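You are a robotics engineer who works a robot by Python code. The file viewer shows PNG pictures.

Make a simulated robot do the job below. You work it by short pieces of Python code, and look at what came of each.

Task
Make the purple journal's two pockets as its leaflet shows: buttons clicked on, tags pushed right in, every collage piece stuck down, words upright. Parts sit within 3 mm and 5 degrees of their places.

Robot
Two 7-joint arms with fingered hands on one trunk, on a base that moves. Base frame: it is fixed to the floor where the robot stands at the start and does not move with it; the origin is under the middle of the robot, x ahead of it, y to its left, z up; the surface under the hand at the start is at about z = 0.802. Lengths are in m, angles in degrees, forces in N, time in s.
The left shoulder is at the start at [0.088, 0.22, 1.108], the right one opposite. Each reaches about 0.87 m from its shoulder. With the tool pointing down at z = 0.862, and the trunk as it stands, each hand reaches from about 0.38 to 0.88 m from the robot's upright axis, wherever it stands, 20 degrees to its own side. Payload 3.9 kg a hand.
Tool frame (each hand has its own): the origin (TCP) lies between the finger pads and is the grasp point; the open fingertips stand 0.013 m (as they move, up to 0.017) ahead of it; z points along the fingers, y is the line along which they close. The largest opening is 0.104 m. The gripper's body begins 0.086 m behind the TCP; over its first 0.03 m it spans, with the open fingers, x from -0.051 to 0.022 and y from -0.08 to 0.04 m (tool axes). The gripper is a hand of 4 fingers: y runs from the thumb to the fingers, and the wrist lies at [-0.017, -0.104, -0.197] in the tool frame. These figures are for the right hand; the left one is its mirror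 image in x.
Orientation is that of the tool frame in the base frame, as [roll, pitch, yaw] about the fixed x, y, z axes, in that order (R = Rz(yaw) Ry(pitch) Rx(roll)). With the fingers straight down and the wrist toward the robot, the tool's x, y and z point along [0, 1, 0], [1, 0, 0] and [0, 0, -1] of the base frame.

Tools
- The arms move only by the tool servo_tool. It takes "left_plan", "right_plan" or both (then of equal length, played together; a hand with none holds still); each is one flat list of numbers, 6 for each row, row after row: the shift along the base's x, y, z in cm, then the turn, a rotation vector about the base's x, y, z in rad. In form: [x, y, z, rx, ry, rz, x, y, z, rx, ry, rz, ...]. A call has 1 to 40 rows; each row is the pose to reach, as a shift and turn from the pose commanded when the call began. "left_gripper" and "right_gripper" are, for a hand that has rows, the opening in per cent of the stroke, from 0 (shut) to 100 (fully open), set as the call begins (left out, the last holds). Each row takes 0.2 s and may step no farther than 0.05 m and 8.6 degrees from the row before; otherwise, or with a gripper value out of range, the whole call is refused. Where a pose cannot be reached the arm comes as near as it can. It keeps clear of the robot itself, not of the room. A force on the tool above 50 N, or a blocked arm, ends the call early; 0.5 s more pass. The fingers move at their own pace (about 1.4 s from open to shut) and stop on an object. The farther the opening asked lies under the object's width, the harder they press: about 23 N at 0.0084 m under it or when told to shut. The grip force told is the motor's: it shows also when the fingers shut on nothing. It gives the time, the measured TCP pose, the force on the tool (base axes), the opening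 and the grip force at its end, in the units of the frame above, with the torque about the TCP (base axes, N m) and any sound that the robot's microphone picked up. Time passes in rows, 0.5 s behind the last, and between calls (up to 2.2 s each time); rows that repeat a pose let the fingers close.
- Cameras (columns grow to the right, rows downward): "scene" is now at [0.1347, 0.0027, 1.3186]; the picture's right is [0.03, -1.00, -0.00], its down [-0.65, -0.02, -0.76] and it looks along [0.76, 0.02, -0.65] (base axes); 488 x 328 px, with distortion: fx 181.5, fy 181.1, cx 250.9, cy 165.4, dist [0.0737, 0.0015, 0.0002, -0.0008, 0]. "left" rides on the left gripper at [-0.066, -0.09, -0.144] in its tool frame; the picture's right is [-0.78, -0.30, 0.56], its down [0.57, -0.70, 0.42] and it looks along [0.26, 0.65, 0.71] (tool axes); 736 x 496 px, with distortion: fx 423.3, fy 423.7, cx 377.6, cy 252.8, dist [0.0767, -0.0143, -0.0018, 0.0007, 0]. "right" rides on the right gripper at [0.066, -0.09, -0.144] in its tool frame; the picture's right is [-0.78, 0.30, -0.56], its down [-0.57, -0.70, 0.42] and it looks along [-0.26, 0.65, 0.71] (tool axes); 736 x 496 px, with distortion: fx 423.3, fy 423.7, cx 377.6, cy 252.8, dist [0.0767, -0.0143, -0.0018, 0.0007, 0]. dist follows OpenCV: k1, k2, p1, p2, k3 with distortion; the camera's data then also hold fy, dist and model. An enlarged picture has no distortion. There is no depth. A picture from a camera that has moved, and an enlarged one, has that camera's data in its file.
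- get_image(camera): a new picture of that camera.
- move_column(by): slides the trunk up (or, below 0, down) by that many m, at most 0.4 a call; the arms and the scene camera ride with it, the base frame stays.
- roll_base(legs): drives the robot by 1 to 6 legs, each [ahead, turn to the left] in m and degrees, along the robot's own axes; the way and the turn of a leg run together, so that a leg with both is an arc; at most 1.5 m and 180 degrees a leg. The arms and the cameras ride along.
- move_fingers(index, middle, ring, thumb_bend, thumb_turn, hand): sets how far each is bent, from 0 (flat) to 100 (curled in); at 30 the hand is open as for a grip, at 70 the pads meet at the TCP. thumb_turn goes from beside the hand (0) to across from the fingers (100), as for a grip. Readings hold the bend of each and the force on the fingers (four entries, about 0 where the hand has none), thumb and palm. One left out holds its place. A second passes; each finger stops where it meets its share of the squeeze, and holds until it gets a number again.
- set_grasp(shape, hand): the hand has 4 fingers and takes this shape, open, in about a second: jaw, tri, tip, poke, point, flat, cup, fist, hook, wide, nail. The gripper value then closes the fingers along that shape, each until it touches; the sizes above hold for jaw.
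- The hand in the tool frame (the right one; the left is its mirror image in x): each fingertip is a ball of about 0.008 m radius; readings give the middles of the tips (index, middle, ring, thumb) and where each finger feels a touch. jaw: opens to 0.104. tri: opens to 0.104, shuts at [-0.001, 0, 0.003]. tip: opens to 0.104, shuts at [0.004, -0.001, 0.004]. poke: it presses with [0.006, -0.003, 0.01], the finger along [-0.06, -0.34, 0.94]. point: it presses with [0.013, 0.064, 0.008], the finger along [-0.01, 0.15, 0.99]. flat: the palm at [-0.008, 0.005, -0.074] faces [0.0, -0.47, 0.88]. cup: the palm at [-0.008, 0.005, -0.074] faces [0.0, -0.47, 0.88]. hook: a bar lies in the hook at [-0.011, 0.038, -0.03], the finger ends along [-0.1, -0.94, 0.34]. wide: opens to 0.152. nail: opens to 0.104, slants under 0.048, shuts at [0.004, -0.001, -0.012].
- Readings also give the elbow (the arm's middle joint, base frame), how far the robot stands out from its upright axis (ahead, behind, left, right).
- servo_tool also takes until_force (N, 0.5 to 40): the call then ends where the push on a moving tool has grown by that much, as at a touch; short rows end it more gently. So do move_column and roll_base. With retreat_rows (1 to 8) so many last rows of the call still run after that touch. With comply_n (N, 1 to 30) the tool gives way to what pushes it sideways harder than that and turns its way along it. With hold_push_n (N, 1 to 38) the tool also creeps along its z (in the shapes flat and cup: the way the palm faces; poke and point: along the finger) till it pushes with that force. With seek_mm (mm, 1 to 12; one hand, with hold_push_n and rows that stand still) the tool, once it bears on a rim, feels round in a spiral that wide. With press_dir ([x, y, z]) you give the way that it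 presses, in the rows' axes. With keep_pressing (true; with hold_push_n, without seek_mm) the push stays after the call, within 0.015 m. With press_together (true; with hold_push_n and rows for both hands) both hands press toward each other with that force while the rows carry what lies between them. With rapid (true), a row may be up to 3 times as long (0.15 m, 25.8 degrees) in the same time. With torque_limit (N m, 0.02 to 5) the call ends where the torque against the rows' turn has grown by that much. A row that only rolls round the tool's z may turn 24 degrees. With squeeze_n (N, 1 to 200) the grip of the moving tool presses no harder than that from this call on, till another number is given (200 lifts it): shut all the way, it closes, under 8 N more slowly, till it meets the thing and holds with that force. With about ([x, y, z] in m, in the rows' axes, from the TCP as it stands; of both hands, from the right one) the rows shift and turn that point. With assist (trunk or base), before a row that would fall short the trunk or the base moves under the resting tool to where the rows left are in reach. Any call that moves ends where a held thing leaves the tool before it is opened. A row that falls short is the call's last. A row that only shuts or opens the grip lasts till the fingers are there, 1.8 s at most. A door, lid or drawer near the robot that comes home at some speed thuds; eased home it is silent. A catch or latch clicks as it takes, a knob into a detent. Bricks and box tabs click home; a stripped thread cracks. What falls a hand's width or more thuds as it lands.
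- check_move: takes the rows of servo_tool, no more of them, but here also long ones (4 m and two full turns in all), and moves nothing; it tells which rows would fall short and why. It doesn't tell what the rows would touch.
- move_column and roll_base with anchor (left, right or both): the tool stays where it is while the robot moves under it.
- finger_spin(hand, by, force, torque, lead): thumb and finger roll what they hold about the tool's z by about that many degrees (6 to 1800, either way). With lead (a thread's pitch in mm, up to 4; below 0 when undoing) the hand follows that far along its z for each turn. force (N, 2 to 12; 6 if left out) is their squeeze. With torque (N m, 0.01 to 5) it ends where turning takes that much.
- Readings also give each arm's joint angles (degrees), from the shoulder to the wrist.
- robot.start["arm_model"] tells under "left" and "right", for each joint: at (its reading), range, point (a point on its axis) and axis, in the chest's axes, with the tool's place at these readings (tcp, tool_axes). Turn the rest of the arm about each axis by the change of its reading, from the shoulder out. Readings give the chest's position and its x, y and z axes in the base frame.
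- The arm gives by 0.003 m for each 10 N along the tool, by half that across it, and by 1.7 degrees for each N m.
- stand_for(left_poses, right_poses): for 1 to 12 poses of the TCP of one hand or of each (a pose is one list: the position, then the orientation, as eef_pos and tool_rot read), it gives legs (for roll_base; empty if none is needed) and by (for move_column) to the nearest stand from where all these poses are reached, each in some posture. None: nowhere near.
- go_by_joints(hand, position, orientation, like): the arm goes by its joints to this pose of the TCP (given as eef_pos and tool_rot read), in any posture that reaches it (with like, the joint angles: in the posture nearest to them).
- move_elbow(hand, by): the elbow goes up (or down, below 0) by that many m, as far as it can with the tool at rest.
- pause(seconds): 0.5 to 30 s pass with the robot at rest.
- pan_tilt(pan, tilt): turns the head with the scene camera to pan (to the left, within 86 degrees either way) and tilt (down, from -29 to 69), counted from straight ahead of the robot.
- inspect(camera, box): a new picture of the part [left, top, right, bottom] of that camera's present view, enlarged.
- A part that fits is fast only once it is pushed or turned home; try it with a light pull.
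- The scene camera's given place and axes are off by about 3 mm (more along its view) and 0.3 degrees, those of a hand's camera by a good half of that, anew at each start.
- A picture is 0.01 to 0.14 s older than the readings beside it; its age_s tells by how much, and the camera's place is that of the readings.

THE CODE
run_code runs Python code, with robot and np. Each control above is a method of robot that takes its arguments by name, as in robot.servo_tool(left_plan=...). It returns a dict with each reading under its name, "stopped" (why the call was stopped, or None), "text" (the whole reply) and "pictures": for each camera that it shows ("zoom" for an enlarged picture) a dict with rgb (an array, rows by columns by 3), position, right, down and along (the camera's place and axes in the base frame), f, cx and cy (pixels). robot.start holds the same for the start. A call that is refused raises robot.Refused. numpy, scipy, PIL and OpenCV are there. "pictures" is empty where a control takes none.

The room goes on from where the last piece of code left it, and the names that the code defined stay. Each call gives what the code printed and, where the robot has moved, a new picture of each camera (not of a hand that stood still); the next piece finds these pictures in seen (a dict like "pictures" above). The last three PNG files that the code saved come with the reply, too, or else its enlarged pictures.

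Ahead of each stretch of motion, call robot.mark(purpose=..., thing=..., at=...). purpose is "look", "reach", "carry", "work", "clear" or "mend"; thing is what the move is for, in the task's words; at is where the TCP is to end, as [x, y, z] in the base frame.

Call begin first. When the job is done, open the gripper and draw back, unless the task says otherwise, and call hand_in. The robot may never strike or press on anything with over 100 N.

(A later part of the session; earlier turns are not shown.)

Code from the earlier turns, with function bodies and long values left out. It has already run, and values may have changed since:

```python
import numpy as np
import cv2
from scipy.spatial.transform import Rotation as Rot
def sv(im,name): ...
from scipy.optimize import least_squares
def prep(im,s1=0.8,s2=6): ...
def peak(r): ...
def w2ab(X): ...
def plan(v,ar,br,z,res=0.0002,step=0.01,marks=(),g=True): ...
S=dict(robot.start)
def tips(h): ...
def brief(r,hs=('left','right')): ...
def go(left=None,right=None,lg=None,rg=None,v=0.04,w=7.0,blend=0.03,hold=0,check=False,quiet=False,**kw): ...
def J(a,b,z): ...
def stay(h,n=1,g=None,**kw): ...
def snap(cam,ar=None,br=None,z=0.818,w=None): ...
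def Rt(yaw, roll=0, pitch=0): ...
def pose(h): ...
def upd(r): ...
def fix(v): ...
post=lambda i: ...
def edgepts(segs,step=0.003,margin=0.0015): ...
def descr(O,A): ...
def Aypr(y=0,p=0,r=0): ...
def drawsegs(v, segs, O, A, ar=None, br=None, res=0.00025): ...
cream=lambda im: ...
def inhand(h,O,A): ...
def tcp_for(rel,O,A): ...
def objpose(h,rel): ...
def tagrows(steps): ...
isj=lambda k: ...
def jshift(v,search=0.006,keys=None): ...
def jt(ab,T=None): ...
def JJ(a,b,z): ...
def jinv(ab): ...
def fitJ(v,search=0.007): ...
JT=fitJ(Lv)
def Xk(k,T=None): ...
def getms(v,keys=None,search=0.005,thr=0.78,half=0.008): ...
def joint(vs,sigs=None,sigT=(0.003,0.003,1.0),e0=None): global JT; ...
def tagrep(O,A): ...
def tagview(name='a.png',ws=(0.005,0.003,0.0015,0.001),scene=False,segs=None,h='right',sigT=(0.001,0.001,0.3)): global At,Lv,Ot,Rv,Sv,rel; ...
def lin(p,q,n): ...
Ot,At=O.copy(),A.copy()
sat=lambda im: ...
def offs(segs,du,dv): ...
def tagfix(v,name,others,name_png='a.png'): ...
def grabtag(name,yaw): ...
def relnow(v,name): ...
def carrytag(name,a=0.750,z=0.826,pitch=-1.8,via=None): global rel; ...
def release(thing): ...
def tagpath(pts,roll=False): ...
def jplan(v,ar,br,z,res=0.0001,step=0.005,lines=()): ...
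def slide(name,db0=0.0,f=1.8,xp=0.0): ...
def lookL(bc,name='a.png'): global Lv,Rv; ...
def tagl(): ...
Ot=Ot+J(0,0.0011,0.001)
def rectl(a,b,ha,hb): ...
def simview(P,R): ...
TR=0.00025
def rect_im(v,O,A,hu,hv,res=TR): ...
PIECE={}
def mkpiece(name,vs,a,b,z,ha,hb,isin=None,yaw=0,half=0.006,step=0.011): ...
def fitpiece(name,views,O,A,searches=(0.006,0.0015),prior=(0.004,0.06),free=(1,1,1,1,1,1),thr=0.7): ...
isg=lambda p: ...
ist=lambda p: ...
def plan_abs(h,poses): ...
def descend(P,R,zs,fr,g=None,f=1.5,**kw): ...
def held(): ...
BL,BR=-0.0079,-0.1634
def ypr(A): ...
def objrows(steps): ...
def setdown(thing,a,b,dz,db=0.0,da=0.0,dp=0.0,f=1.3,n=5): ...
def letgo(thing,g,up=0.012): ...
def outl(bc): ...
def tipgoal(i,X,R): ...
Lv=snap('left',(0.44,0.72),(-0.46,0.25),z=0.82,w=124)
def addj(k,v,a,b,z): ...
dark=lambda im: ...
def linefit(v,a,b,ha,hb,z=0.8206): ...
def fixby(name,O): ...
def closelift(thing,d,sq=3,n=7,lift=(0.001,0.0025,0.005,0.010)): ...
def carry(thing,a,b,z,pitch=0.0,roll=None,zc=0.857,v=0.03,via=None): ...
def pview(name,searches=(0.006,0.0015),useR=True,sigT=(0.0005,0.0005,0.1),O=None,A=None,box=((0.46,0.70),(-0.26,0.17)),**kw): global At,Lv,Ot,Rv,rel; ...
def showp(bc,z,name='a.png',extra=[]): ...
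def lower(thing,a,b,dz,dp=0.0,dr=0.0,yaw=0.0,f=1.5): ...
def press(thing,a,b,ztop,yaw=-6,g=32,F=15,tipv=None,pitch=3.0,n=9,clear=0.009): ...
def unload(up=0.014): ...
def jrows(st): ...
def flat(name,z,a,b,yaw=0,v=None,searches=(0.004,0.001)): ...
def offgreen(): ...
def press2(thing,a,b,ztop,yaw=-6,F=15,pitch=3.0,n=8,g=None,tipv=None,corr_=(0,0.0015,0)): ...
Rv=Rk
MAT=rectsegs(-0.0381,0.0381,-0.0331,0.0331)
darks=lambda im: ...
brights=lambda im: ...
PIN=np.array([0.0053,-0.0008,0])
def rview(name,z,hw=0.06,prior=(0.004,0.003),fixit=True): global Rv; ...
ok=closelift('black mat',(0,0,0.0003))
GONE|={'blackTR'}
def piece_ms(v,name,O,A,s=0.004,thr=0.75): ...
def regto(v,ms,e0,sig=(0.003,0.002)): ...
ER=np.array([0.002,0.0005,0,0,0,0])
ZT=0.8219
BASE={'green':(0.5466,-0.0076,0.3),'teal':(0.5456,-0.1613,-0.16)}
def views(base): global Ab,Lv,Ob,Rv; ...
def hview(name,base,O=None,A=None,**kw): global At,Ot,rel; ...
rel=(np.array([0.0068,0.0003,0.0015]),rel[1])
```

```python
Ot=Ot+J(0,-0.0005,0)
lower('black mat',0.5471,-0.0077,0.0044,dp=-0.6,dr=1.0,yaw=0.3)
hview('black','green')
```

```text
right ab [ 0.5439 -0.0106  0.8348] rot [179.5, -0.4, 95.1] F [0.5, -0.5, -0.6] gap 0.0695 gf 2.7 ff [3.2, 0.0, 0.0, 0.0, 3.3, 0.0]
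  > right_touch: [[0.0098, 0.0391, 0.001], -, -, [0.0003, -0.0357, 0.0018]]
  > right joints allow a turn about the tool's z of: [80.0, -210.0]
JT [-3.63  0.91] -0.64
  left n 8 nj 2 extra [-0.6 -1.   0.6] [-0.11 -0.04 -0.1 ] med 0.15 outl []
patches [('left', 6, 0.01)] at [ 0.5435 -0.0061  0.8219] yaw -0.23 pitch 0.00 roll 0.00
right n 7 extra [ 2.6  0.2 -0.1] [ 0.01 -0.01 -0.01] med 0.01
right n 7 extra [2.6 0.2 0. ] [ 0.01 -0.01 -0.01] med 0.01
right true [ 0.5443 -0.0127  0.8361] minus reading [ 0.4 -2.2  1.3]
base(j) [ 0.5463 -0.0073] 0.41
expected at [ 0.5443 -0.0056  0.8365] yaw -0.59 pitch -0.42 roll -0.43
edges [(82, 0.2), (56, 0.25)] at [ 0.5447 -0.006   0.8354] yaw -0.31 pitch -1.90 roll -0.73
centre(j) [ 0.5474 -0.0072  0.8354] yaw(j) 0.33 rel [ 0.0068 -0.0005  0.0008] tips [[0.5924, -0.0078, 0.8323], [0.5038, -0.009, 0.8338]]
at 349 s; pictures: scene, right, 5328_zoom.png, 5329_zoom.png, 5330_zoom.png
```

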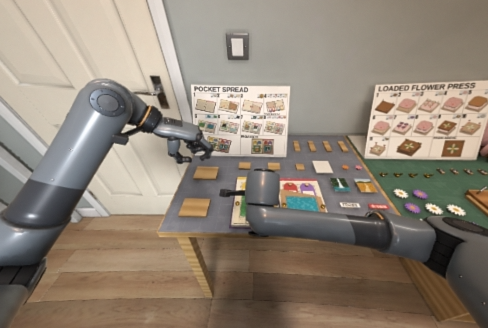

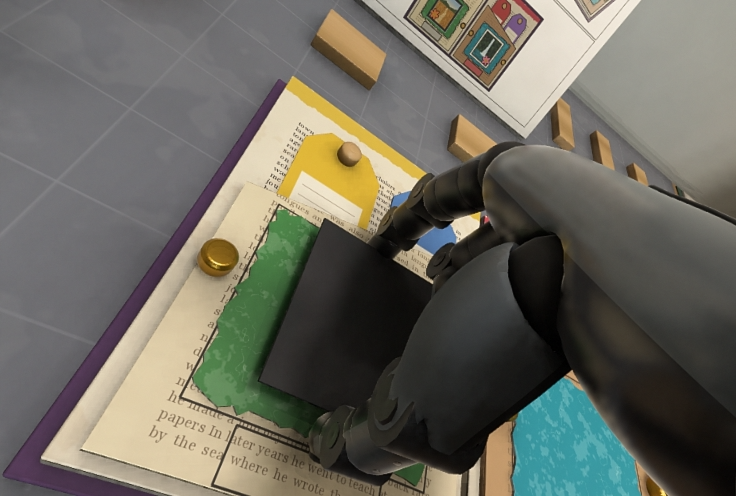

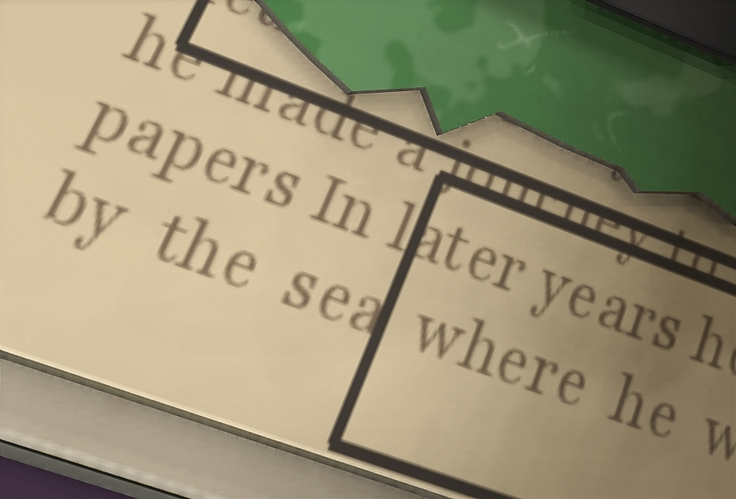

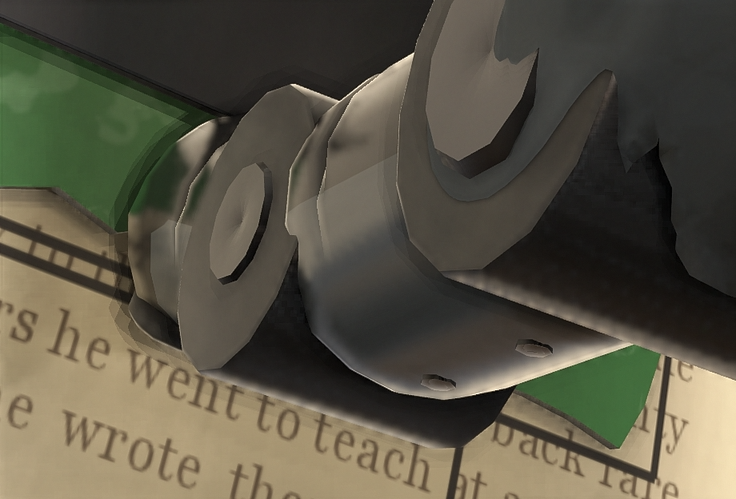

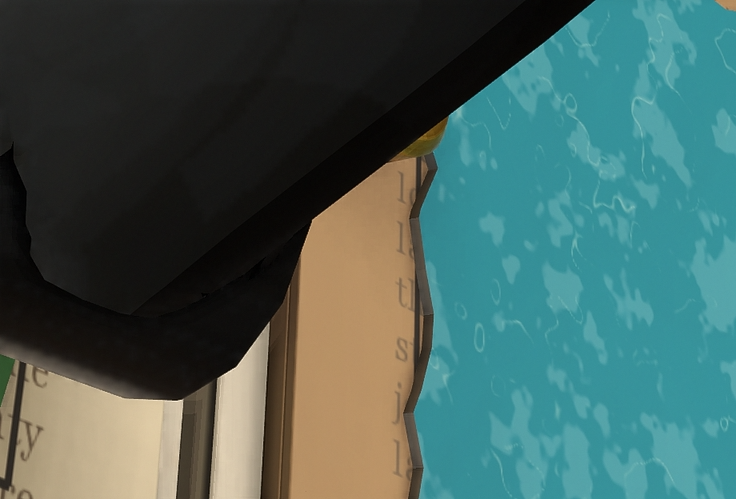

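```python
robot.mark(purpose='clear',thing='black mat',at=list(pose('right')[0]))
stay('right',3,g=76)
def lview(name,base,z,a,b,yaw=0,**kw):
    global Ot,At
    views(base); O,A=JJ(a,b,z),Aypr(JT[2]+yaw); out=[]
    for vs in ([Lv],[Rv],[Lv,Rv]):
        O1,A1=(fitpiece(name,vs,O,A,free=(1,1,0,0,0,1),**kw) if 'pts' in PIECE[name] else PIECE[name]['fit'](vs,O,A,free=(1,1,0,0,0,1),**kw))
        print('   ->',[v.cam for v in vs],'centre(j)',np.round(jinv(w2ab(O1))[:2],4),'yaw(j) %.2f'%(ypr(A1)[0]-JT[2]))
    Ot,At=O1,A1; print('tips',np.round([jinv(w2ab(t)) for t in tips('right')[[0,3]]],4).tolist())
lview('black','green',ZT+0.0006,0.5465,-0.0077); showp(BL,0.8225,extra=rectl(0.5463,-0.0077,0.038,0.033))
```

```text
right ab [ 0.5443 -0.0127  0.8361] rot [179.5, -0.3, 95.1] F [-0.4, 0.6, 0.7] gap 0.0753 gf 0.1 ff [0.0, 0.0, 0.0, 0.0, 0.1, 0.0]
  > right joints allow a turn about the tool's z of: [80.0, -210.0]
JT [-3.68  1.05] -0.64
  left n 8 nj 2 extra [-0.6 -0.8  0.7] [-0.11 -0.04 -0.1 ] med 0.14 outl []
patches [('left', 8, 0.05)] at [ 0.5435 -0.006   0.8219] yaw -0.21 pitch 0.00 roll 0.00
right n 6 extra [ 2.7  0.1 -0.2] [ 0.01 -0.01 -0.01] med 0.03
right n 7 extra [ 2.6  0.1 -0.1] [ 0.01 -0.01 -0.02] med 0.02
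right true [ 0.5443 -0.0126  0.8364] minus reading [ 0.4 -2.1  1.5]
base(j) [ 0.5464 -0.0074] 0.43
edges [(81, 0.02)] at [ 0.5444 -0.0068  0.8225] yaw -0.20 pitch 0.00 roll 0.00
   -> ['left'] centre(j) [ 0.5472 -0.0082] yaw(j) 0.44
edges [(68, 0.03)] at [ 0.5448 -0.0062  0.8225] yaw -0.18 pitch 0.00 roll 0.00
   -> ['right'] centre(j) [ 0.5476 -0.0076] yaw(j) 0.46
edges [(82, 0.18), (67, 0.15)] at [ 0.5444 -0.0062  0.8225] yaw -0.23 pitch 0.00 roll 0.00
   -> ['left', 'right'] centre(j) [ 0.5472 -0.0076] yaw(j) 0.41
tips [[0.5942, -0.008, 0.8328], [0.4994, -0.0085, 0.8337]]
at 350 s; pictures: scene, right, a.png
```

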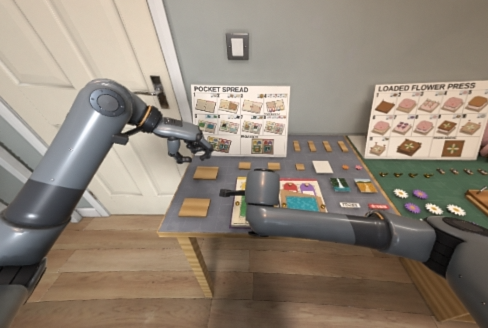

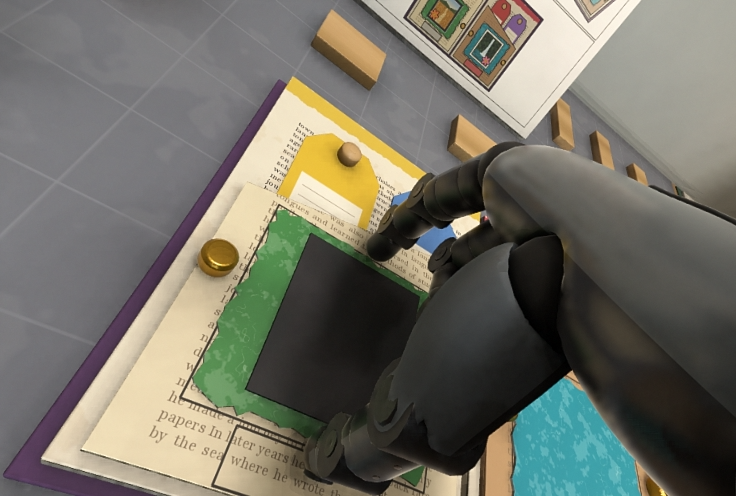

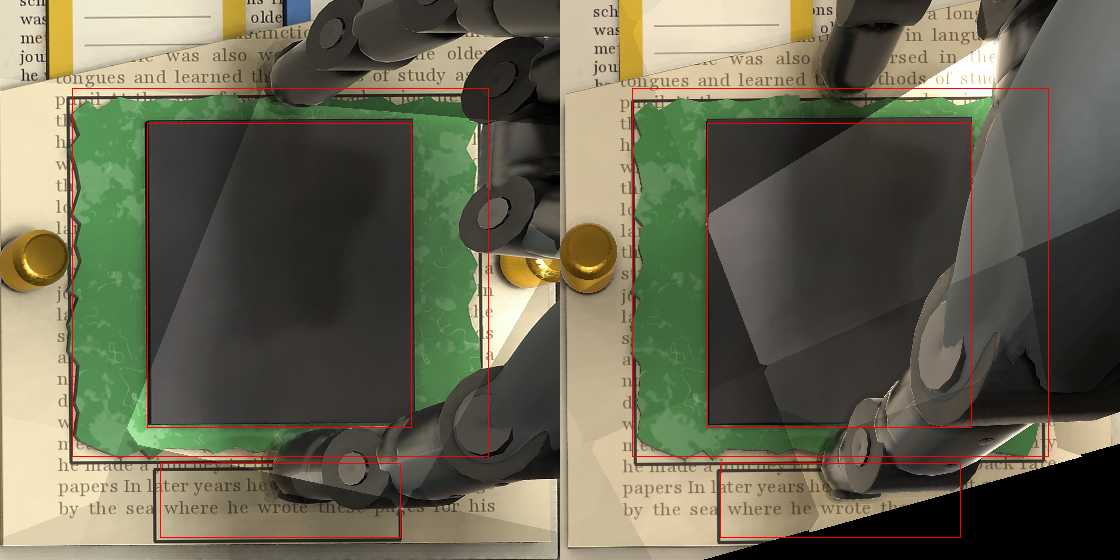

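```python
def press3(thing,a,b,ztop,yaw=-6,F=12,pitch=5.0,n=8,up=0.007):
    tipv=np.array(S['right_fingertips'][0])+[0.001,0,0.0087]
    R=Rt(yaw,0,pitch); tgt=JJ(a,b,ztop)-R@tipv; P0,R0=pose('right')
    robot.mark(purpose='work',thing=thing,at=list(tgt))
    def Rm(k): return Rot.from_rotvec(Rot.from_matrix(R@R0.T).as_rotvec()*k).as_matrix()@R0
    def mix(k,z): Q=P0+(tgt-P0)*k; Q[2]=z; return Q
    zt=max(P0[2]+up,tgt[2]+0.006)
    ps=[(mix(0,P0[2]+up*0.6),R0),(mix(0.2,zt+0.001),Rm(0.3)),(mix(0.65,zt+0.002),Rm(0.7)),(mix(0.95,tgt[2]+0.006),R),(mix(1,tgt[2]+0.0035),R),(mix(1,tgt[2]+0.002),R)]
    r=upd(robot.servo_tool(right_plan=plan_abs('right',ps))); brief(r,['right'])
    r=stay('right',n,hold_push_n=F); print('mean',S['right_mean force'])
press3('black mat',0.547,-0.0077,0.8231)
lview('black','green',ZT+0.0006,0.547,-0.0077); showp(BL,0.8225,extra=rectl(0.5463,-0.0077,0.038,0.033))
```

```text
right ab [ 0.4986 -0.0122  0.8407] rot [-175.3, 0.3, 95.8] F [1.0, 0.4, 0.5] gap 0.0753 gf 0.0 ff [0.1, 0.0, 0.0, 0.0, 0.1, 0.0]
  > right joints allow a turn about the tool's z of: [70.0, -220.0]
right ab [ 0.4981 -0.0121  0.8364] rot [-176.5, -0.5, 95.6] F [-1.2, -1.6, 9.6] gap 0.0752 gf 0.0 ff [10.0, 0.1, 0.0, 0.1, 0.0, 0.1]
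  > right_touch: [[0.0141, 0.0506, 0.0116], -, -, -]
  > right joints allow a turn about the tool's z of: [70.0, -220.0]
mean [-1.07, -2.03, 10.1]
JT [-3.88  1.1 ] -0.56
  left n 10 nj 2 extra [ 0.5 -1.4  1.2] [-0.1  -0.04 -0.1 ] med 0.46 outl [('qN5', 2.1), ('qN8', 0.8), ('qN9', 1.3)]
patches [('left', 7, 0.07)] at [ 0.5435 -0.0055  0.8219] yaw -0.16 pitch 0.00 roll 0.00
right n 5 extra [ 1.4 -0.2 -1.1] [ 0.01 -0.    0.  ] med 0.04
right n 6 extra [ 1.4 -0.2 -1.1] [ 0.01 -0.01 -0.01] med 0.02
right true [ 0.4981 -0.0128  0.838 ] minus reading [-0.1 -0.6  1.6]
base(j) [ 0.5466 -0.0069] 0.4
edges [(77, 0.11)] at [ 0.5443 -0.0061  0.8225] yaw -0.17 pitch 0.00 roll 0.00
   -> ['left'] centre(j) [ 0.5474 -0.0075] yaw(j) 0.39
edges [(85, 0.09)] at [ 0.5441 -0.0058  0.8225] yaw -0.30 pitch 0.00 roll 0.00
   -> ['right'] centre(j) [ 0.5473 -0.0072] yaw(j) 0.26
edges [(77, 0.23), (87, 0.11)] at [ 0.5442 -0.0059  0.8225] yaw -0.23 pitch 0.00 roll 0.00
   -> ['left', 'right'] centre(j) [ 0.5473 -0.0073] yaw(j) 0.34
tips [[0.5479, -0.0082, 0.8312], [0.4533, -0.0095, 0.8387]]
at 354 s; pictures: scene, right, a.png
```

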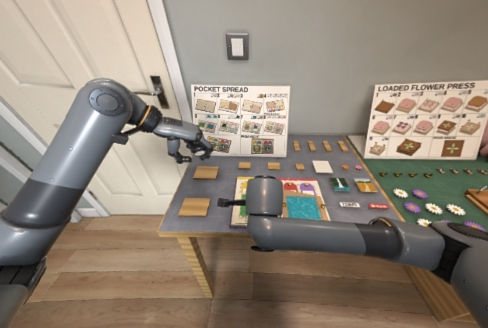

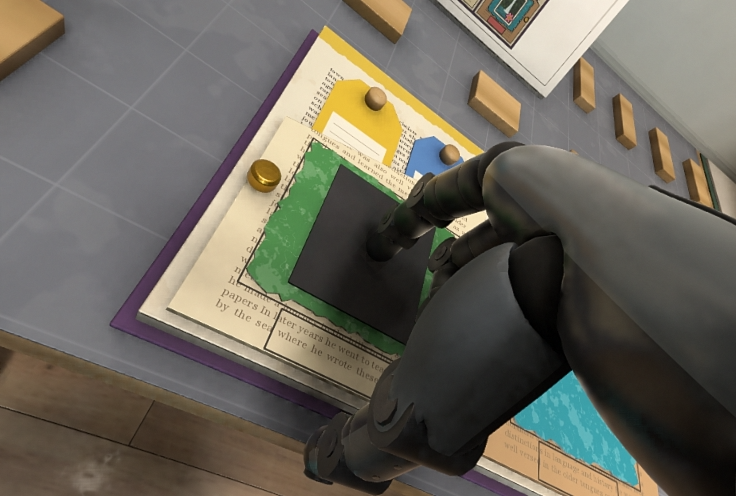

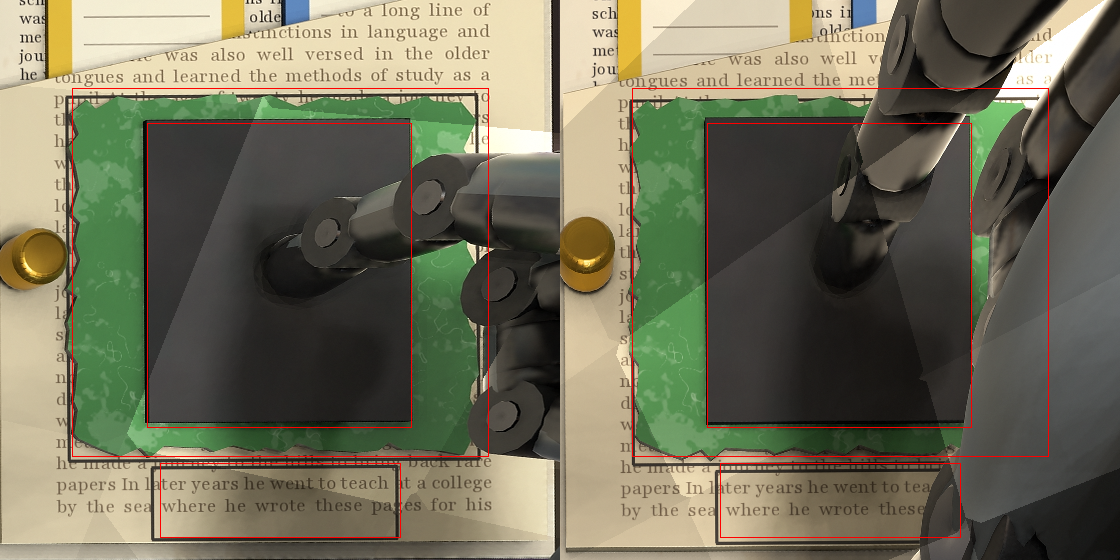

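```python
stay('right',4,hold_push_n=14)
def goto_piece(name,thing,g,zh=0.846,yaw=-6,lift=0.022,zc=0.862,shape=None):
    robot.mark(purpose='clear',thing=thing,at=list(pose('right')[0]+J(0,0,0.015)))
    r=upd(robot.servo_tool(right_plan=[0,0,0.4,0,0,0, 0,0,1.0,0,0,0, 0,0,lift*100,0,0,0]))
    P0,R0=pose('right'); R=Rt(yaw,0,-0.7); o=w2ab(PIECE[name]['O']); tgt=J(o[0],o[1],zh)-R@PIN+J(0,0.0018,-0.0009)
    d=tgt-P0; d[2]=0; d/=np.linalg.norm(d); A0=P0+0.02*d; A0[2]=zc; A1=tgt-0.035*d; A1[2]=zc
    robot.mark(purpose='reach',thing=thing,at=list(tgt))
    go(right=[(A0,R0),(A1,R),(tgt,R)],v=0.038,rg=g)
goto_piece('white','white mat',83,zh=0.842)
O,A=rview('white',0.8133,prior=(0.0007,0.003),fixit=False)
sv(np.hstack([plan(Rv,(0.71,0.81),(-0.33,-0.23),0.8138,res=0.0002,step=0.02)]),'b.png')
```

```text
right ab [ 0.4981 -0.0128  0.838 ] rot [-176.8, -0.6, 95.6] F [-2.0, -3.4, 15.1] gap 0.0781 gf 0.0 ff [14.7, 0.0, 0.1, 0.0, 0.1, 0.1]
  > right_touch: [[0.0133, 0.0505, 0.0119], -, -, -]
  > right joints allow a turn about the tool's z of: [70.0, -220.0]
right ab [ 0.7619 -0.2853  0.8435] rot [179.3, 0.1, 96.0] F [-0.2, -0.5, 0.0] gap 0.0836 gf 0.1 ff [0.0, 0.0, 0.1, 0.0, 0.0, 0.0]
  > right joints allow a turn about the tool's z of: [90.0, -70.0]
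right true [ 0.762  -0.2872  0.8444] minus reading [ 0.  -1.9  0.9]
edges [(72, 0.01)] at [ 0.7605 -0.2836  0.8144] yaw 0.33 pitch -0.26 roll 0.13
[[ 0.8136 -0.2816  0.8406]
 [ 0.7101 -0.2817  0.8423]]
at 359 s; pictures: scene, right, a.png, b.png
```

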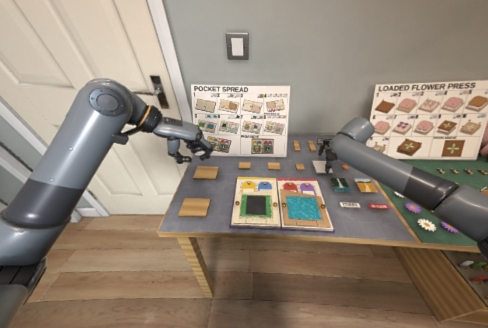

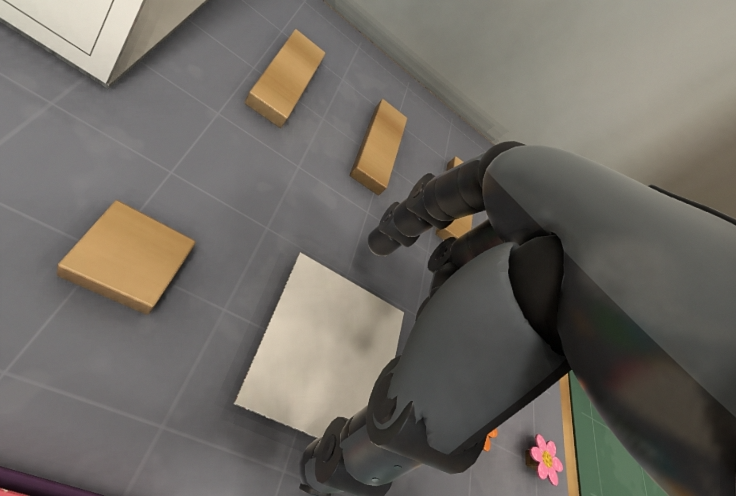

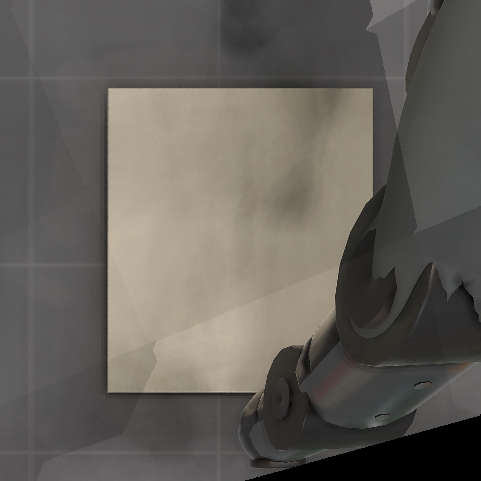

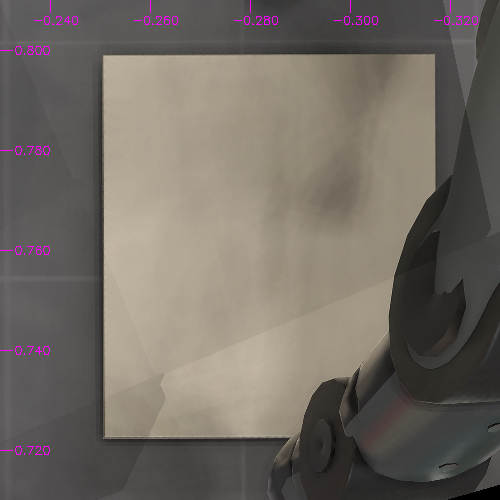

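```python
def grabflat(name,thing,a,b,ztop,yaw=-6,dz=0.0019,sq=3,n=7):
    R=Rt(yaw,0,-0.7); tgt=J(a,b,ztop+dz)-R@PIN; tgt[2]=ztop+dz; z0=pose('right')[0][2]; z=tgt[2]
    robot.mark(purpose='reach',thing=thing,at=list(tgt))
    descend(tgt,R,[z+(z0-z)*0.75,z+(z0-z)*0.42,z+0.005,z+0.0018,z],[0.6,1,1,1,1],f=None)
    return closelift(thing,(0,0,0),sq=sq,n=n)
ok=grabflat('white','white mat',0.7607,-0.2838,0.8141); GONE|={'whiteTL','whiteTR'}
if ok:
    O,A=rview('white',0.8237,prior=(0.0015,0.05),fixit=False); rel=inhand('right',O,A); print(np.round(rel[0],4))
```

```text
right ab [ 0.7603 -0.2872  0.8135] rot [179.2, 0.1, 95.4] F [1.1, -0.2, 3.4] gap 0.0838 gf 0.0 ff [0.0, 0.1, 0.0, 0.1, 2.8, 0.0]
  > right_touch: [-, -, -, [0.0035, -0.0591, 0.0109]]
  > right joints allow a turn about the tool's z of: [80.0, -70.0]
right ab [ 0.7582 -0.2878  0.8144] rot [179.5, 0.1, 95.3] F [-1.7, 0.9, 4.5] gap 0.0729 gf 2.7 ff [2.4, 0.0, 0.0, 0.0, 6.2, 0.0]
  > right_touch: [[0.0112, 0.0387, 0.0019], -, -, [0.003, -0.0456, 0.0079]]
  > right joints allow a turn about the tool's z of: [80.0, -70.0]
[[0.0111, 0.043, 0.0056], [-0.0108, -0.0034, -0.0482], [-0.0297, -0.007, -0.0567], [-0.0003, -0.0438, 0.003]]
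right ab [ 0.7581 -0.2862  0.8214] rot [179.3, 0.1, 95.4] F [0.6, -0.5, 0.3] gap 0.0718 gf 3.2 ff [3.2, 0.1, 0.1, 0.0, 3.2, 0.0]
  > right_touch: [[0.0101, 0.0403, 0.0005], -, -, [0.0015, -0.0358, 0.0008]]
  > right joints allow a turn about the tool's z of: [80.0, -70.0]
right true [ 0.7581 -0.288   0.8223] minus reading [ 0.  -1.9  0.9]
edges [(52, 0.07)] at [ 0.7586 -0.2816  0.8231] yaw 0.75 pitch -0.53 roll -1.40
[[ 0.8045 -0.2816  0.8188]
 [ 0.7163 -0.2832  0.8195]]
[ 0.0065 -0.0002 -0.0008]
at 364 s; pictures: scene, right, a.png
```

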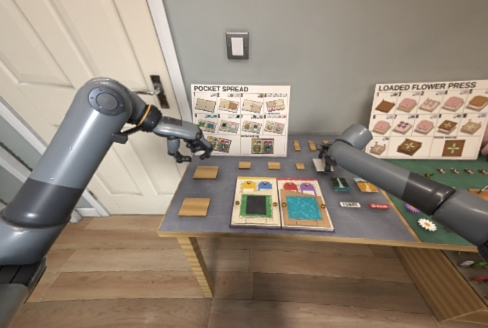

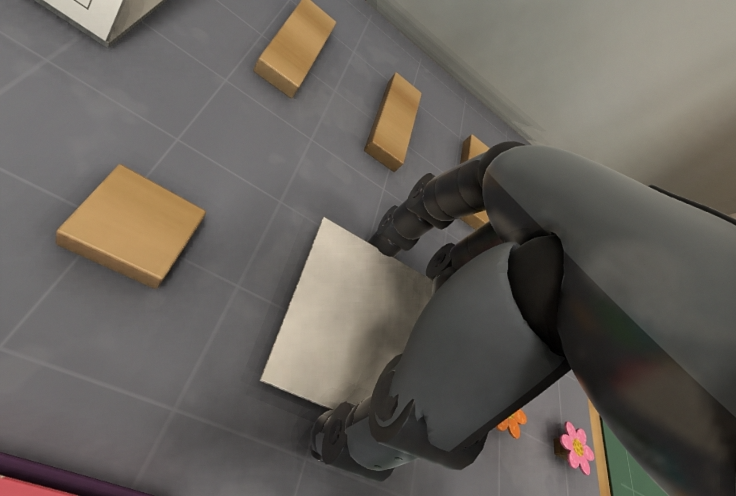

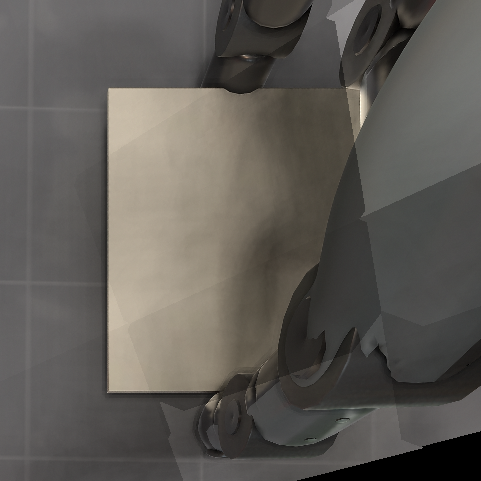

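```python
rel=(np.array([0.0062,0.0002,0.0002]),rel[1])
carry('white mat',0.5462,-0.1625,0.8385,pitch=-0.5,roll=0)
hview('white','teal'); sv(np.hstack([drawsegs(v,MAT,Ot,At,(-0.06,0.06),(-0.06,0.06)) for v in (Lv,Rv)]),'a.png')
print(linefit(Rv,0.547,BR,0.046,0.052),linefit(Rv,0.490,BR,0.0091,0.031)); print(linefit(Lv,0.490,BR,0.0091,0.031))
```

```text
right ab [ 0.5413 -0.1679  0.8371] rot [179.3, -1.4, 94.3] F [-0.3, -0.4, 0.4] gap 0.0732 gf 3.0 ff [3.4, 0.0, 0.1, 0.1, 3.3, 0.1]
  > right_touch: [[0.0102, 0.0403, 0.0009], -, -, [0.0002, -0.036, 0.0005]]
  > right joints allow a turn about the tool's z of: [80.0, -250.0]
JT [-3.76  1.15] -0.52
  left n 11 nj 2 extra [ 0.6 -1.6  1. ] [-0.1  -0.04 -0.11] med 0.34 outl [('qN8', 0.6), ('qN9', 1.2)]
patches [('left', 18, 0.05)] at [ 0.5411 -0.1588  0.8219] yaw -0.97 pitch 0.00 roll 0.00
right n 6 extra [ 0.8 -0.5 -1.1] [-0.03  0.04  0.08] med 0.03
right n 6 extra [ 0.9 -0.5 -1.2] [-0.04  0.04  0.08] med 0.03
right true [ 0.541  -0.1681  0.8386] minus reading [-0.3 -0.2  1.5]
base(j) [ 0.5456 -0.1602] -0.45
expected at [ 0.542  -0.162   0.8386] yaw -0.46 pitch -0.73 roll 0.10
edges [(78, 0.05), (59, 0.11)] at [ 0.5424 -0.1623  0.8382] yaw -0.09 pitch -0.11 roll -1.15
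centre(j) [ 0.5469 -0.1637  0.8382] yaw(j) 0.44 rel [0.006  0.0006 0.0006] tips [[0.5915, -0.1635, 0.8348], [0.5032, -0.165, 0.8355]]
{'top': array([0.593 , 0.5929]), 'bot': array([0.5011, 0.5009]), 'left': array([-0.1114, -0.1114]), 'right': array([-0.214 , -0.2154])} {'top': array([0.4984, 0.4993]), 'bot': array([0.4809, 0.4808]), 'left': array([-0.1318, -0.1317]), 'right': array([-0.1944, -0.1933])}
{'top': array([0.4991, 0.4993]), 'bot': array([0.4814, 0.4812]), 'left': array([-0.1315, -0.1315]), 'right': array([-0.1934, -0.1944])}
at 367 s; pictures: scene, right, a.png
```

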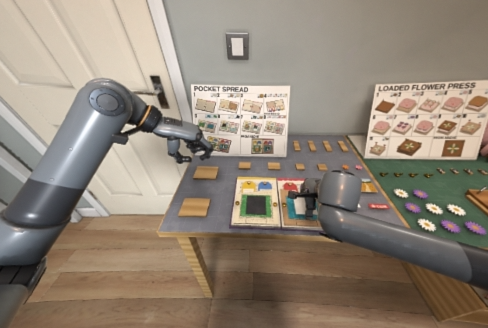

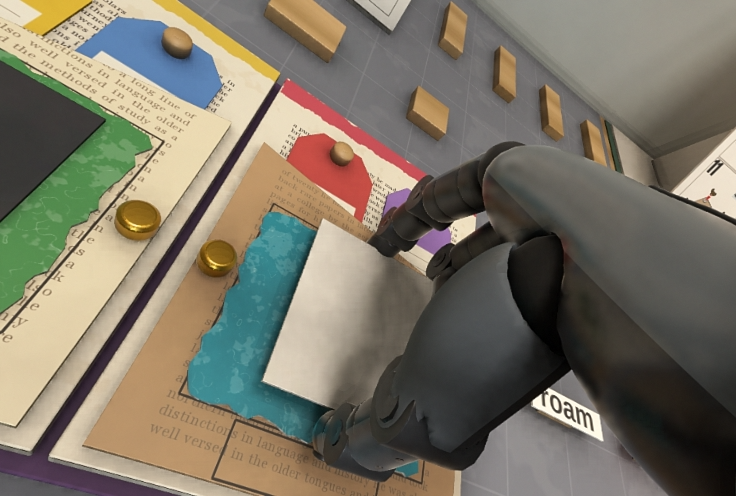

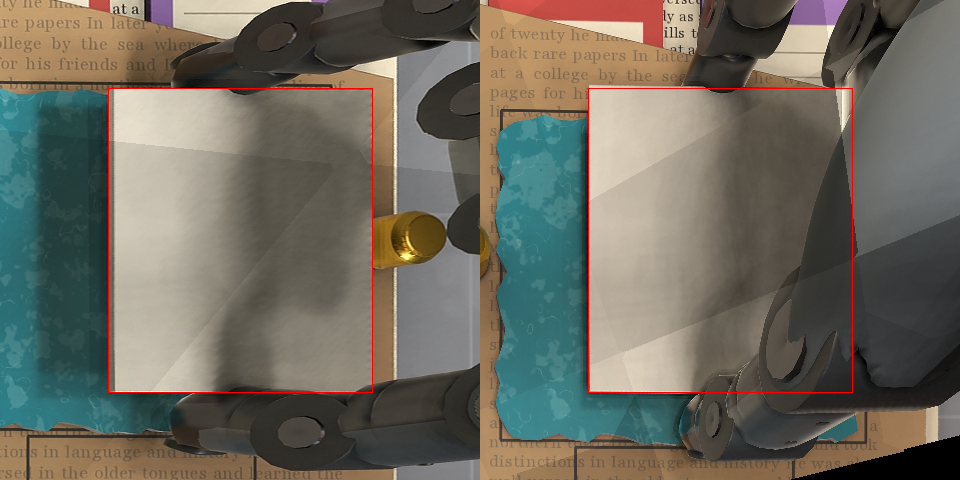

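```python
Sv=snap('scene',(0.70,0.82),(-0.33,0.11),z=0.8125,w=60)
sv(plan(Sv,(0.71,0.81),(-0.33,0.11),0.8127,res=0.0003,step=0.02),'a.png')
wood=lambda im:(im[...,0]-im[...,2])*2.0
for b,hb,ha in ((0.0443,0.030,0.02),(-0.0806,0.03,0.02),(-0.191,0.02,0.02),(-0.2822,0.02,0.02)):
    im=rect_im(Sv,J(0.76,b,0.8127),Aypr(),0.045,0.045).astype(float); m=wood(im)
    row=m[180-30:180+10].mean(0); col=m[:,150:210].mean(1); t=(row.max()+np.median(row[:10]))/2; j=np.where(row>t)[0]; i=np.where(col>(col.max()+np.median(col[:10]))/2)[0]
    print(b,'b edges',round(b+(180-j[0]+0.5)*TR,4),round(b+(180-j[-1]-0.5)*TR,4),'mid',round(b+(180-(j[0]+j[-1])/2)*TR,4),'far edge',round(0.76+(180-i[0])*TR,4))
sv(np.hstack([jplan(Rv,(0.475,0.615),(BR-0.01,BR+0.065),0.8206,res=0.00015,step=0.01,lines=[]),jplan(Lv,(0.475,0.615),(BR-0.01,BR+0.065),0.8206,res=0.00015,step=0.01,lines=[])]),'b.png')
```

```text
0.0443 b edges 0.0684 0.0189 mid 0.0437 far edge 0.7788
-0.0806 b edges -0.0557 -0.1057 mid -0.0807 far edge 0.779
-0.191 b edges -0.1736 -0.2069 mid -0.1902 far edge 0.7765
-0.2822 b edges -0.2653 -0.2986 mid -0.282 far edge 0.7765
at 367 s; pictures: a.png, b.png
```

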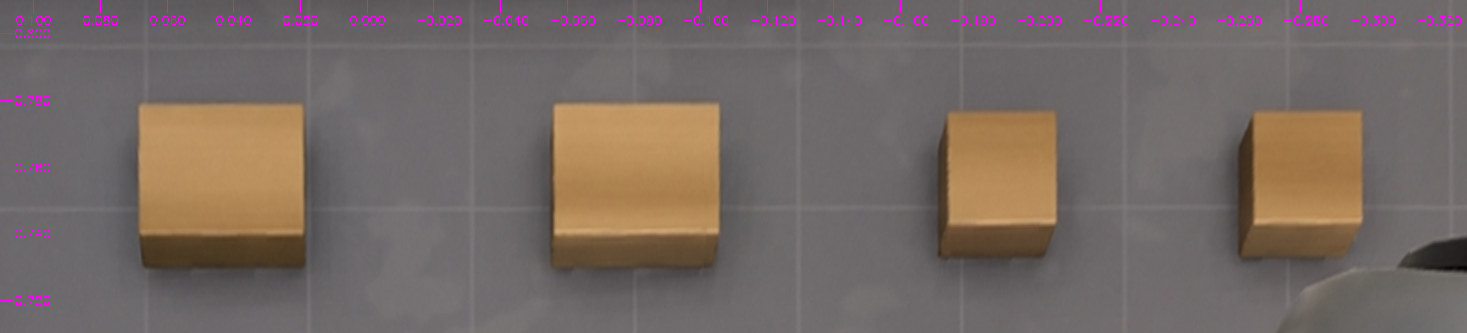

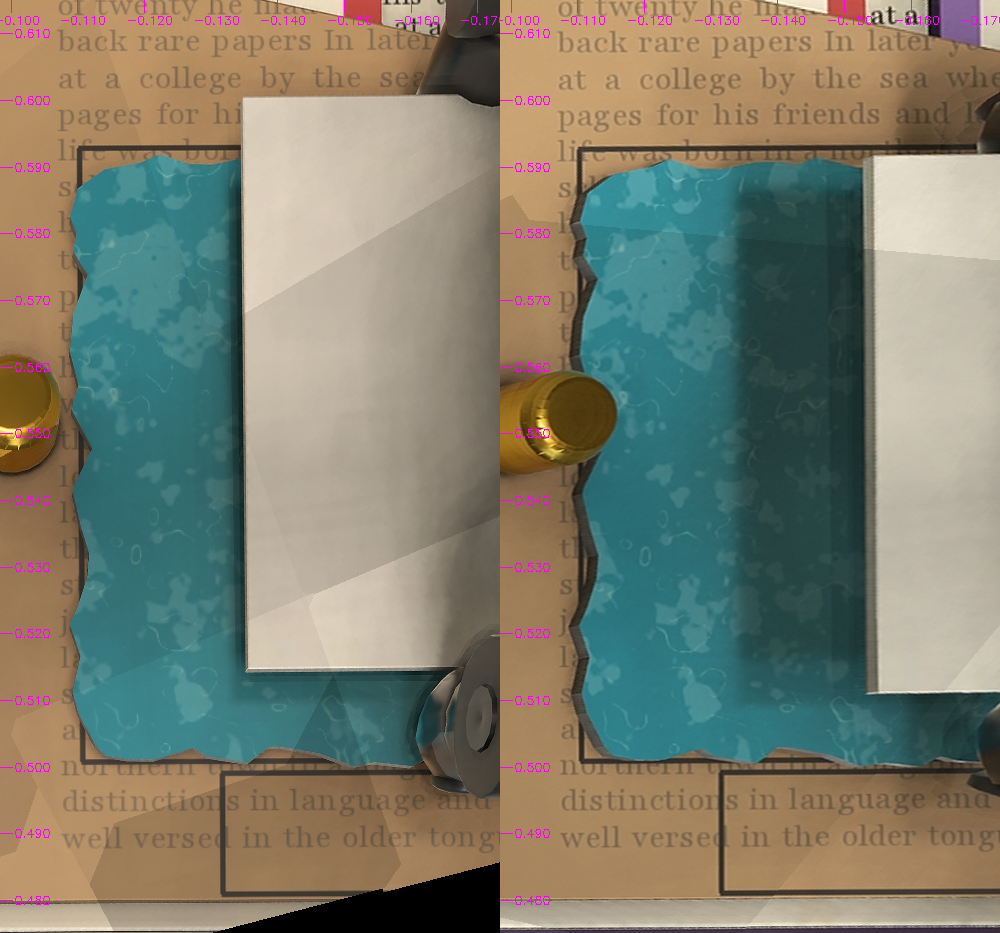

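```python
Ot=Ot+J(0.0003,0,0); BASE['teal']=(0.5456,-0.1604,-0.4)
lower('white mat',0.5462,-0.1614,0.0030,dp=-0.3,dr=0.8,yaw=-0.3)
hview('white','teal'); sv(np.hstack([drawsegs(v,MAT,Ot,At,(-0.06,0.06),(-0.06,0.06)) for v in (Lv,Rv)]),'a.png')
```

```text
right ab [ 0.5402 -0.165   0.834 ] rot [179.0, -2.3, 93.7] F [0.9, -0.1, 0.1] gap 0.0732 gf 2.6 ff [3.4, 0.0, 0.0, 0.1, 3.4, 0.1]
  > right_touch: [[0.01, 0.0399, 0.0018], -, -, [0.0003, -0.0355, -0.0005]]
  > right joints allow a turn about the tool's z of: [80.0, -250.0]
JT [-3.19  1.19] -0.54
  left n 9 nj 2 extra [-0.3 -1.7  0.5] [-0.1  -0.04 -0.1 ] med 0.11 outl [('qN9', 1.4)]
patches [('left', 8, 0.04)] at [ 0.5418 -0.1595  0.8219] yaw -0.61 pitch 0.00 roll 0.00
right n 6 extra [ 1.9 -0.3 -0.5] [ 0.05 -0.06 -0.09] med 0.07
right n 6 extra [ 1.9 -0.3 -0.5] [ 0.05 -0.05 -0.08] med 0.07
right true [ 0.5406 -0.1662  0.8355] minus reading [ 0.4 -1.1  1.5]
base(j) [ 0.5457 -0.161 ] -0.08
expected at [ 0.542  -0.1603  0.8351] yaw -0.50 pitch -0.49 roll -0.31
edges [(81, 0.07), (61, 0.13)] at [ 0.5421 -0.1603  0.8352] yaw -0.50 pitch -0.24 roll -0.38
centre(j) [ 0.546  -0.1618  0.8352] yaw(j) 0.03 rel [0.006  0.0006 0.0005] tips [[0.5906, -0.1619, 0.832], [0.5023, -0.1627, 0.8321]]
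at 368 s; pictures: scene, right, a.png
```

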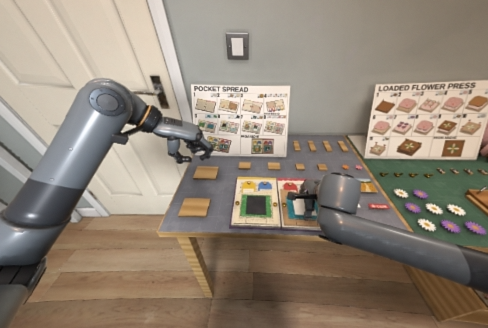

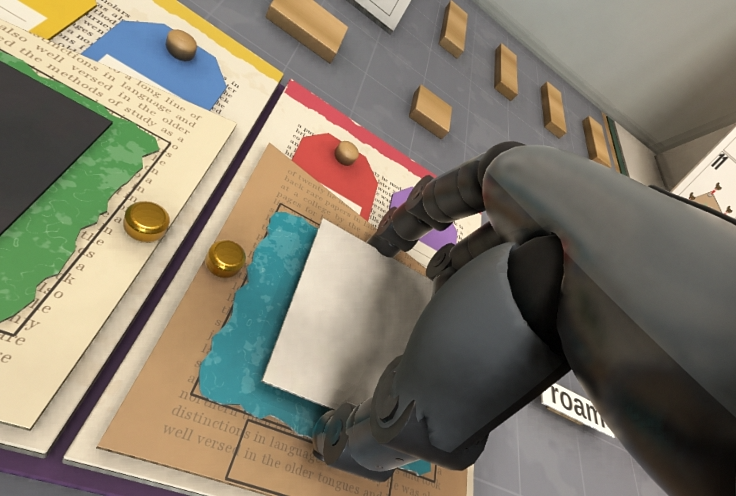

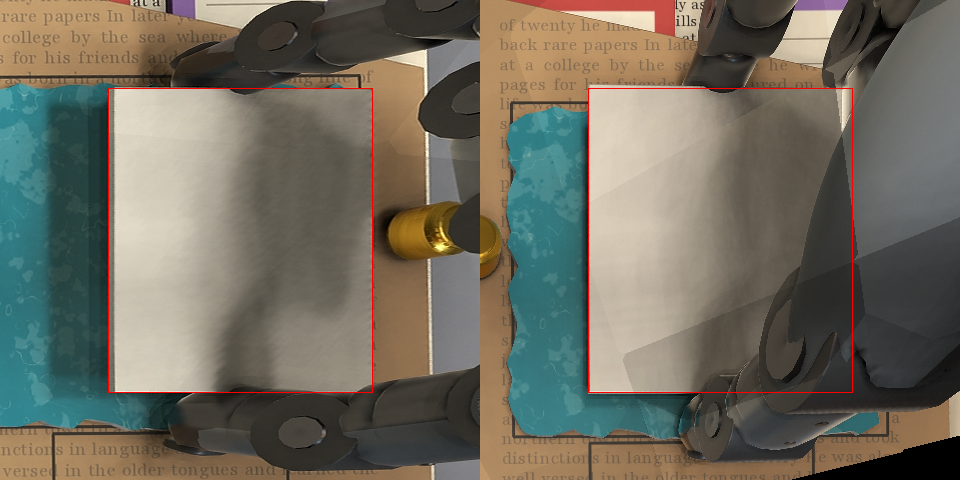

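```python
robot.mark(purpose='clear',thing='white mat',at=list(pose('right')[0]))
stay('right',3,g=76)
lview('white','teal',ZT+0.0006,0.546,-0.1618); showp(BR,0.8225,extra=rectl(0.5462,-0.162,0.038,0.033))
```

```text
right ab [ 0.5406 -0.1662  0.8355] rot [179.0, -2.3, 93.7] F [0.8, -0.2, 0.3] gap 0.0788 gf 0.1 ff [0.1, 0.1, 0.0, 0.0, 0.0, 0.0]
  > right joints allow a turn about the tool's z of: [80.0, -250.0]
JT [-4.18  1.09] -0.61
  left n 10 nj 2 extra [ 0.  -1.7  1.1] [-0.1  -0.05 -0.11] med 0.38 outl [('qN8', 0.6), ('qN9', 1.2)]
patches [('left', 5, 0.09)] at [ 0.5407 -0.1588  0.8219] yaw -0.89 pitch 0.00 roll 0.00
right n 5 extra [ 1.1 -0.  -1.4] [ 0. -0.  0.] med 0.02
right n 5 extra [ 1.1 -0.  -1.3] [ 0.01 -0.01 -0.  ] med 0.02
right true [ 0.5396 -0.1656  0.8356] minus reading [-0.6 -0.4  1.5]
base(j) [ 0.5457 -0.1602] -0.29
edges [(94, 0.07)] at [ 0.5407 -0.1606  0.8225] yaw -0.58 pitch 0.00 roll 0.00
   -> ['left'] centre(j) [ 0.5457 -0.162 ] yaw(j) 0.03
edges [(67, 0.04)] at [ 0.5411 -0.1599  0.8225] yaw -0.58 pitch 0.00 roll 0.00
   -> ['right'] centre(j) [ 0.5461 -0.1613] yaw(j) 0.02
edges [(94, 0.48), (67, 0.12)] at [ 0.5407 -0.1599  0.8225] yaw -0.63 pitch 0.00 roll 0.00
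   -> ['left', 'right'] centre(j) [ 0.5457 -0.1613] yaw(j) -0.03
tips [[0.5927, -0.1617, 0.8329], [0.4973, -0.1606, 0.8313]]
at 369 s; pictures: scene, right, a.png
```

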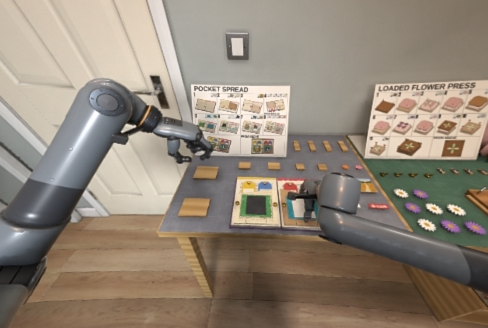

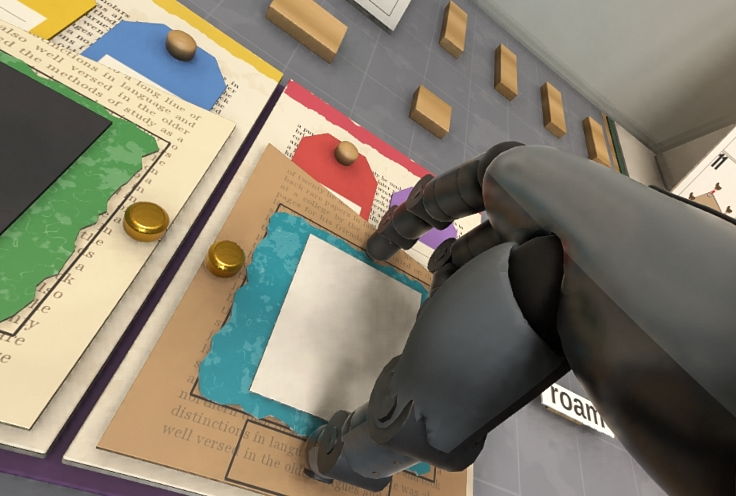

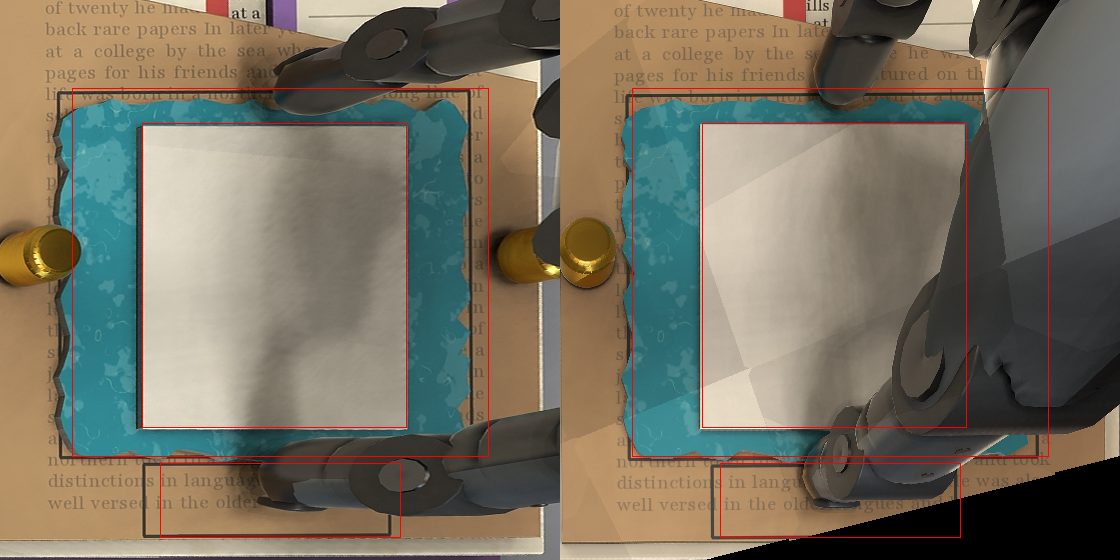

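```python
def press3(thing,a,b,ztop,yaw=-6,F=14,pitch=5.0,n=9,up=0.007,lat=(-0.0003,-0.0007)):
    tipv=np.array(S['right_fingertips'][0])+[0.001,0,0.0087]
    R=Rt(yaw,0,pitch); tgt=JJ(a,b,ztop)-R@tipv; P0,R0=pose('right')
    robot.mark(purpose='work',thing=thing,at=list(tgt))
    def Rm(k): return Rot.from_rotvec(Rot.from_matrix(R@R0.T).as_rotvec()*k).as_matrix()@R0
    def mix(k,z): Q=P0+(tgt-P0)*k; Q[2]=z; return Q
    zt=max(P0[2]+up,tgt[2]+0.006)
    ps=[(mix(0,P0[2]+up*0.6),R0),(mix(0.2,zt+0.001),Rm(0.3)),(mix(0.65,zt+0.002),Rm(0.7)),(mix(0.95,tgt[2]+0.006),R),(mix(1,tgt[2]+0.0035),R),(mix(1,tgt[2]+0.002),R)]
    r=upd(robot.servo_tool(right_plan=plan_abs('right',ps))); brief(r,['right'])
    st=[(lat[0]*k,lat[1]*k,0) for k in np.clip((np.arange(n)-2)/3,0,1)]
    r=upd(robot.servo_tool(right_plan=jrows(st),hold_push_n=F)); brief(r,['right']); print('mean',S['right_mean force'])
press3('white mat',0.546,-0.1615,0.8231)
lview('white','teal',ZT+0.0006,0.546,-0.1615); showp(BR,0.8206)
```

```text
right ab [ 0.4944 -0.1651  0.8416] rot [-174.9, 0.0, 95.8] F [-0.1, 0.2, 0.2] gap 0.0788 gf 0.0 ff [0.0, 0.0, 0.0, 0.1, 0.1, 0.1]
  > right joints allow a turn about the tool's z of: [80.0, -250.0]
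right ab [ 0.4959 -0.1652  0.8374] rot [-176.5, -0.5, 95.7] F [0.1, -0.6, 13.0] gap 0.0763 gf 0.0 ff [13.4, 0.0, 0.0, 0.0, 0.1, 0.0]
  > right_touch: [[0.0146, 0.0515, 0.0113], -, -, -]
  > right joints allow a turn about the tool's z of: [80.0, -250.0]
mean [-1.67, -1.35, 13.98]
JT [-3.47  0.77] -0.67
  left n 11 nj 2 extra [ 0.2 -2.6  1.8] [-0.1  -0.04 -0.11] med 0.24 outl [('qN8', 1.6), ('qN9', 1.4)]
patches [('left', 5, 0.02)] at [ 0.5411 -0.1597  0.8219] yaw -0.73 pitch 0.00 roll 0.00
right n 6 extra [ 1.6  0.9 -0.4] [ 0.03 -0.04 -0.07] med 0.06
right n 6 extra [ 1.5  0.9 -0.3] [ 0.03 -0.04 -0.07] med 0.06
right true [ 0.4954 -0.1667  0.8381] minus reading [-0.5 -1.5  0.7]
base(j) [ 0.5454 -0.1609] -0.06
edges [(89, 0.08)] at [ 0.541  -0.1615  0.8225] yaw -0.54 pitch 0.00 roll 0.00
   -> ['left'] centre(j) [ 0.5454 -0.1627] yaw(j) 0.14
edges [(86, 0.07)] at [ 0.5414 -0.1608  0.8225] yaw -0.65 pitch 0.00 roll 0.00
   -> ['right'] centre(j) [ 0.5458 -0.1619] yaw(j) 0.03
edges [(88, 0.23), (85, 0.33)] at [ 0.541  -0.1608  0.8225] yaw -0.68 pitch 0.00 roll 0.00
   -> ['left', 'right'] centre(j) [ 0.5454 -0.162 ] yaw(j) -0.01
tips [[0.5469, -0.1621, 0.8313], [0.4521, -0.1639, 0.8375]]
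at 373 s; pictures: scene, right, a.png
```

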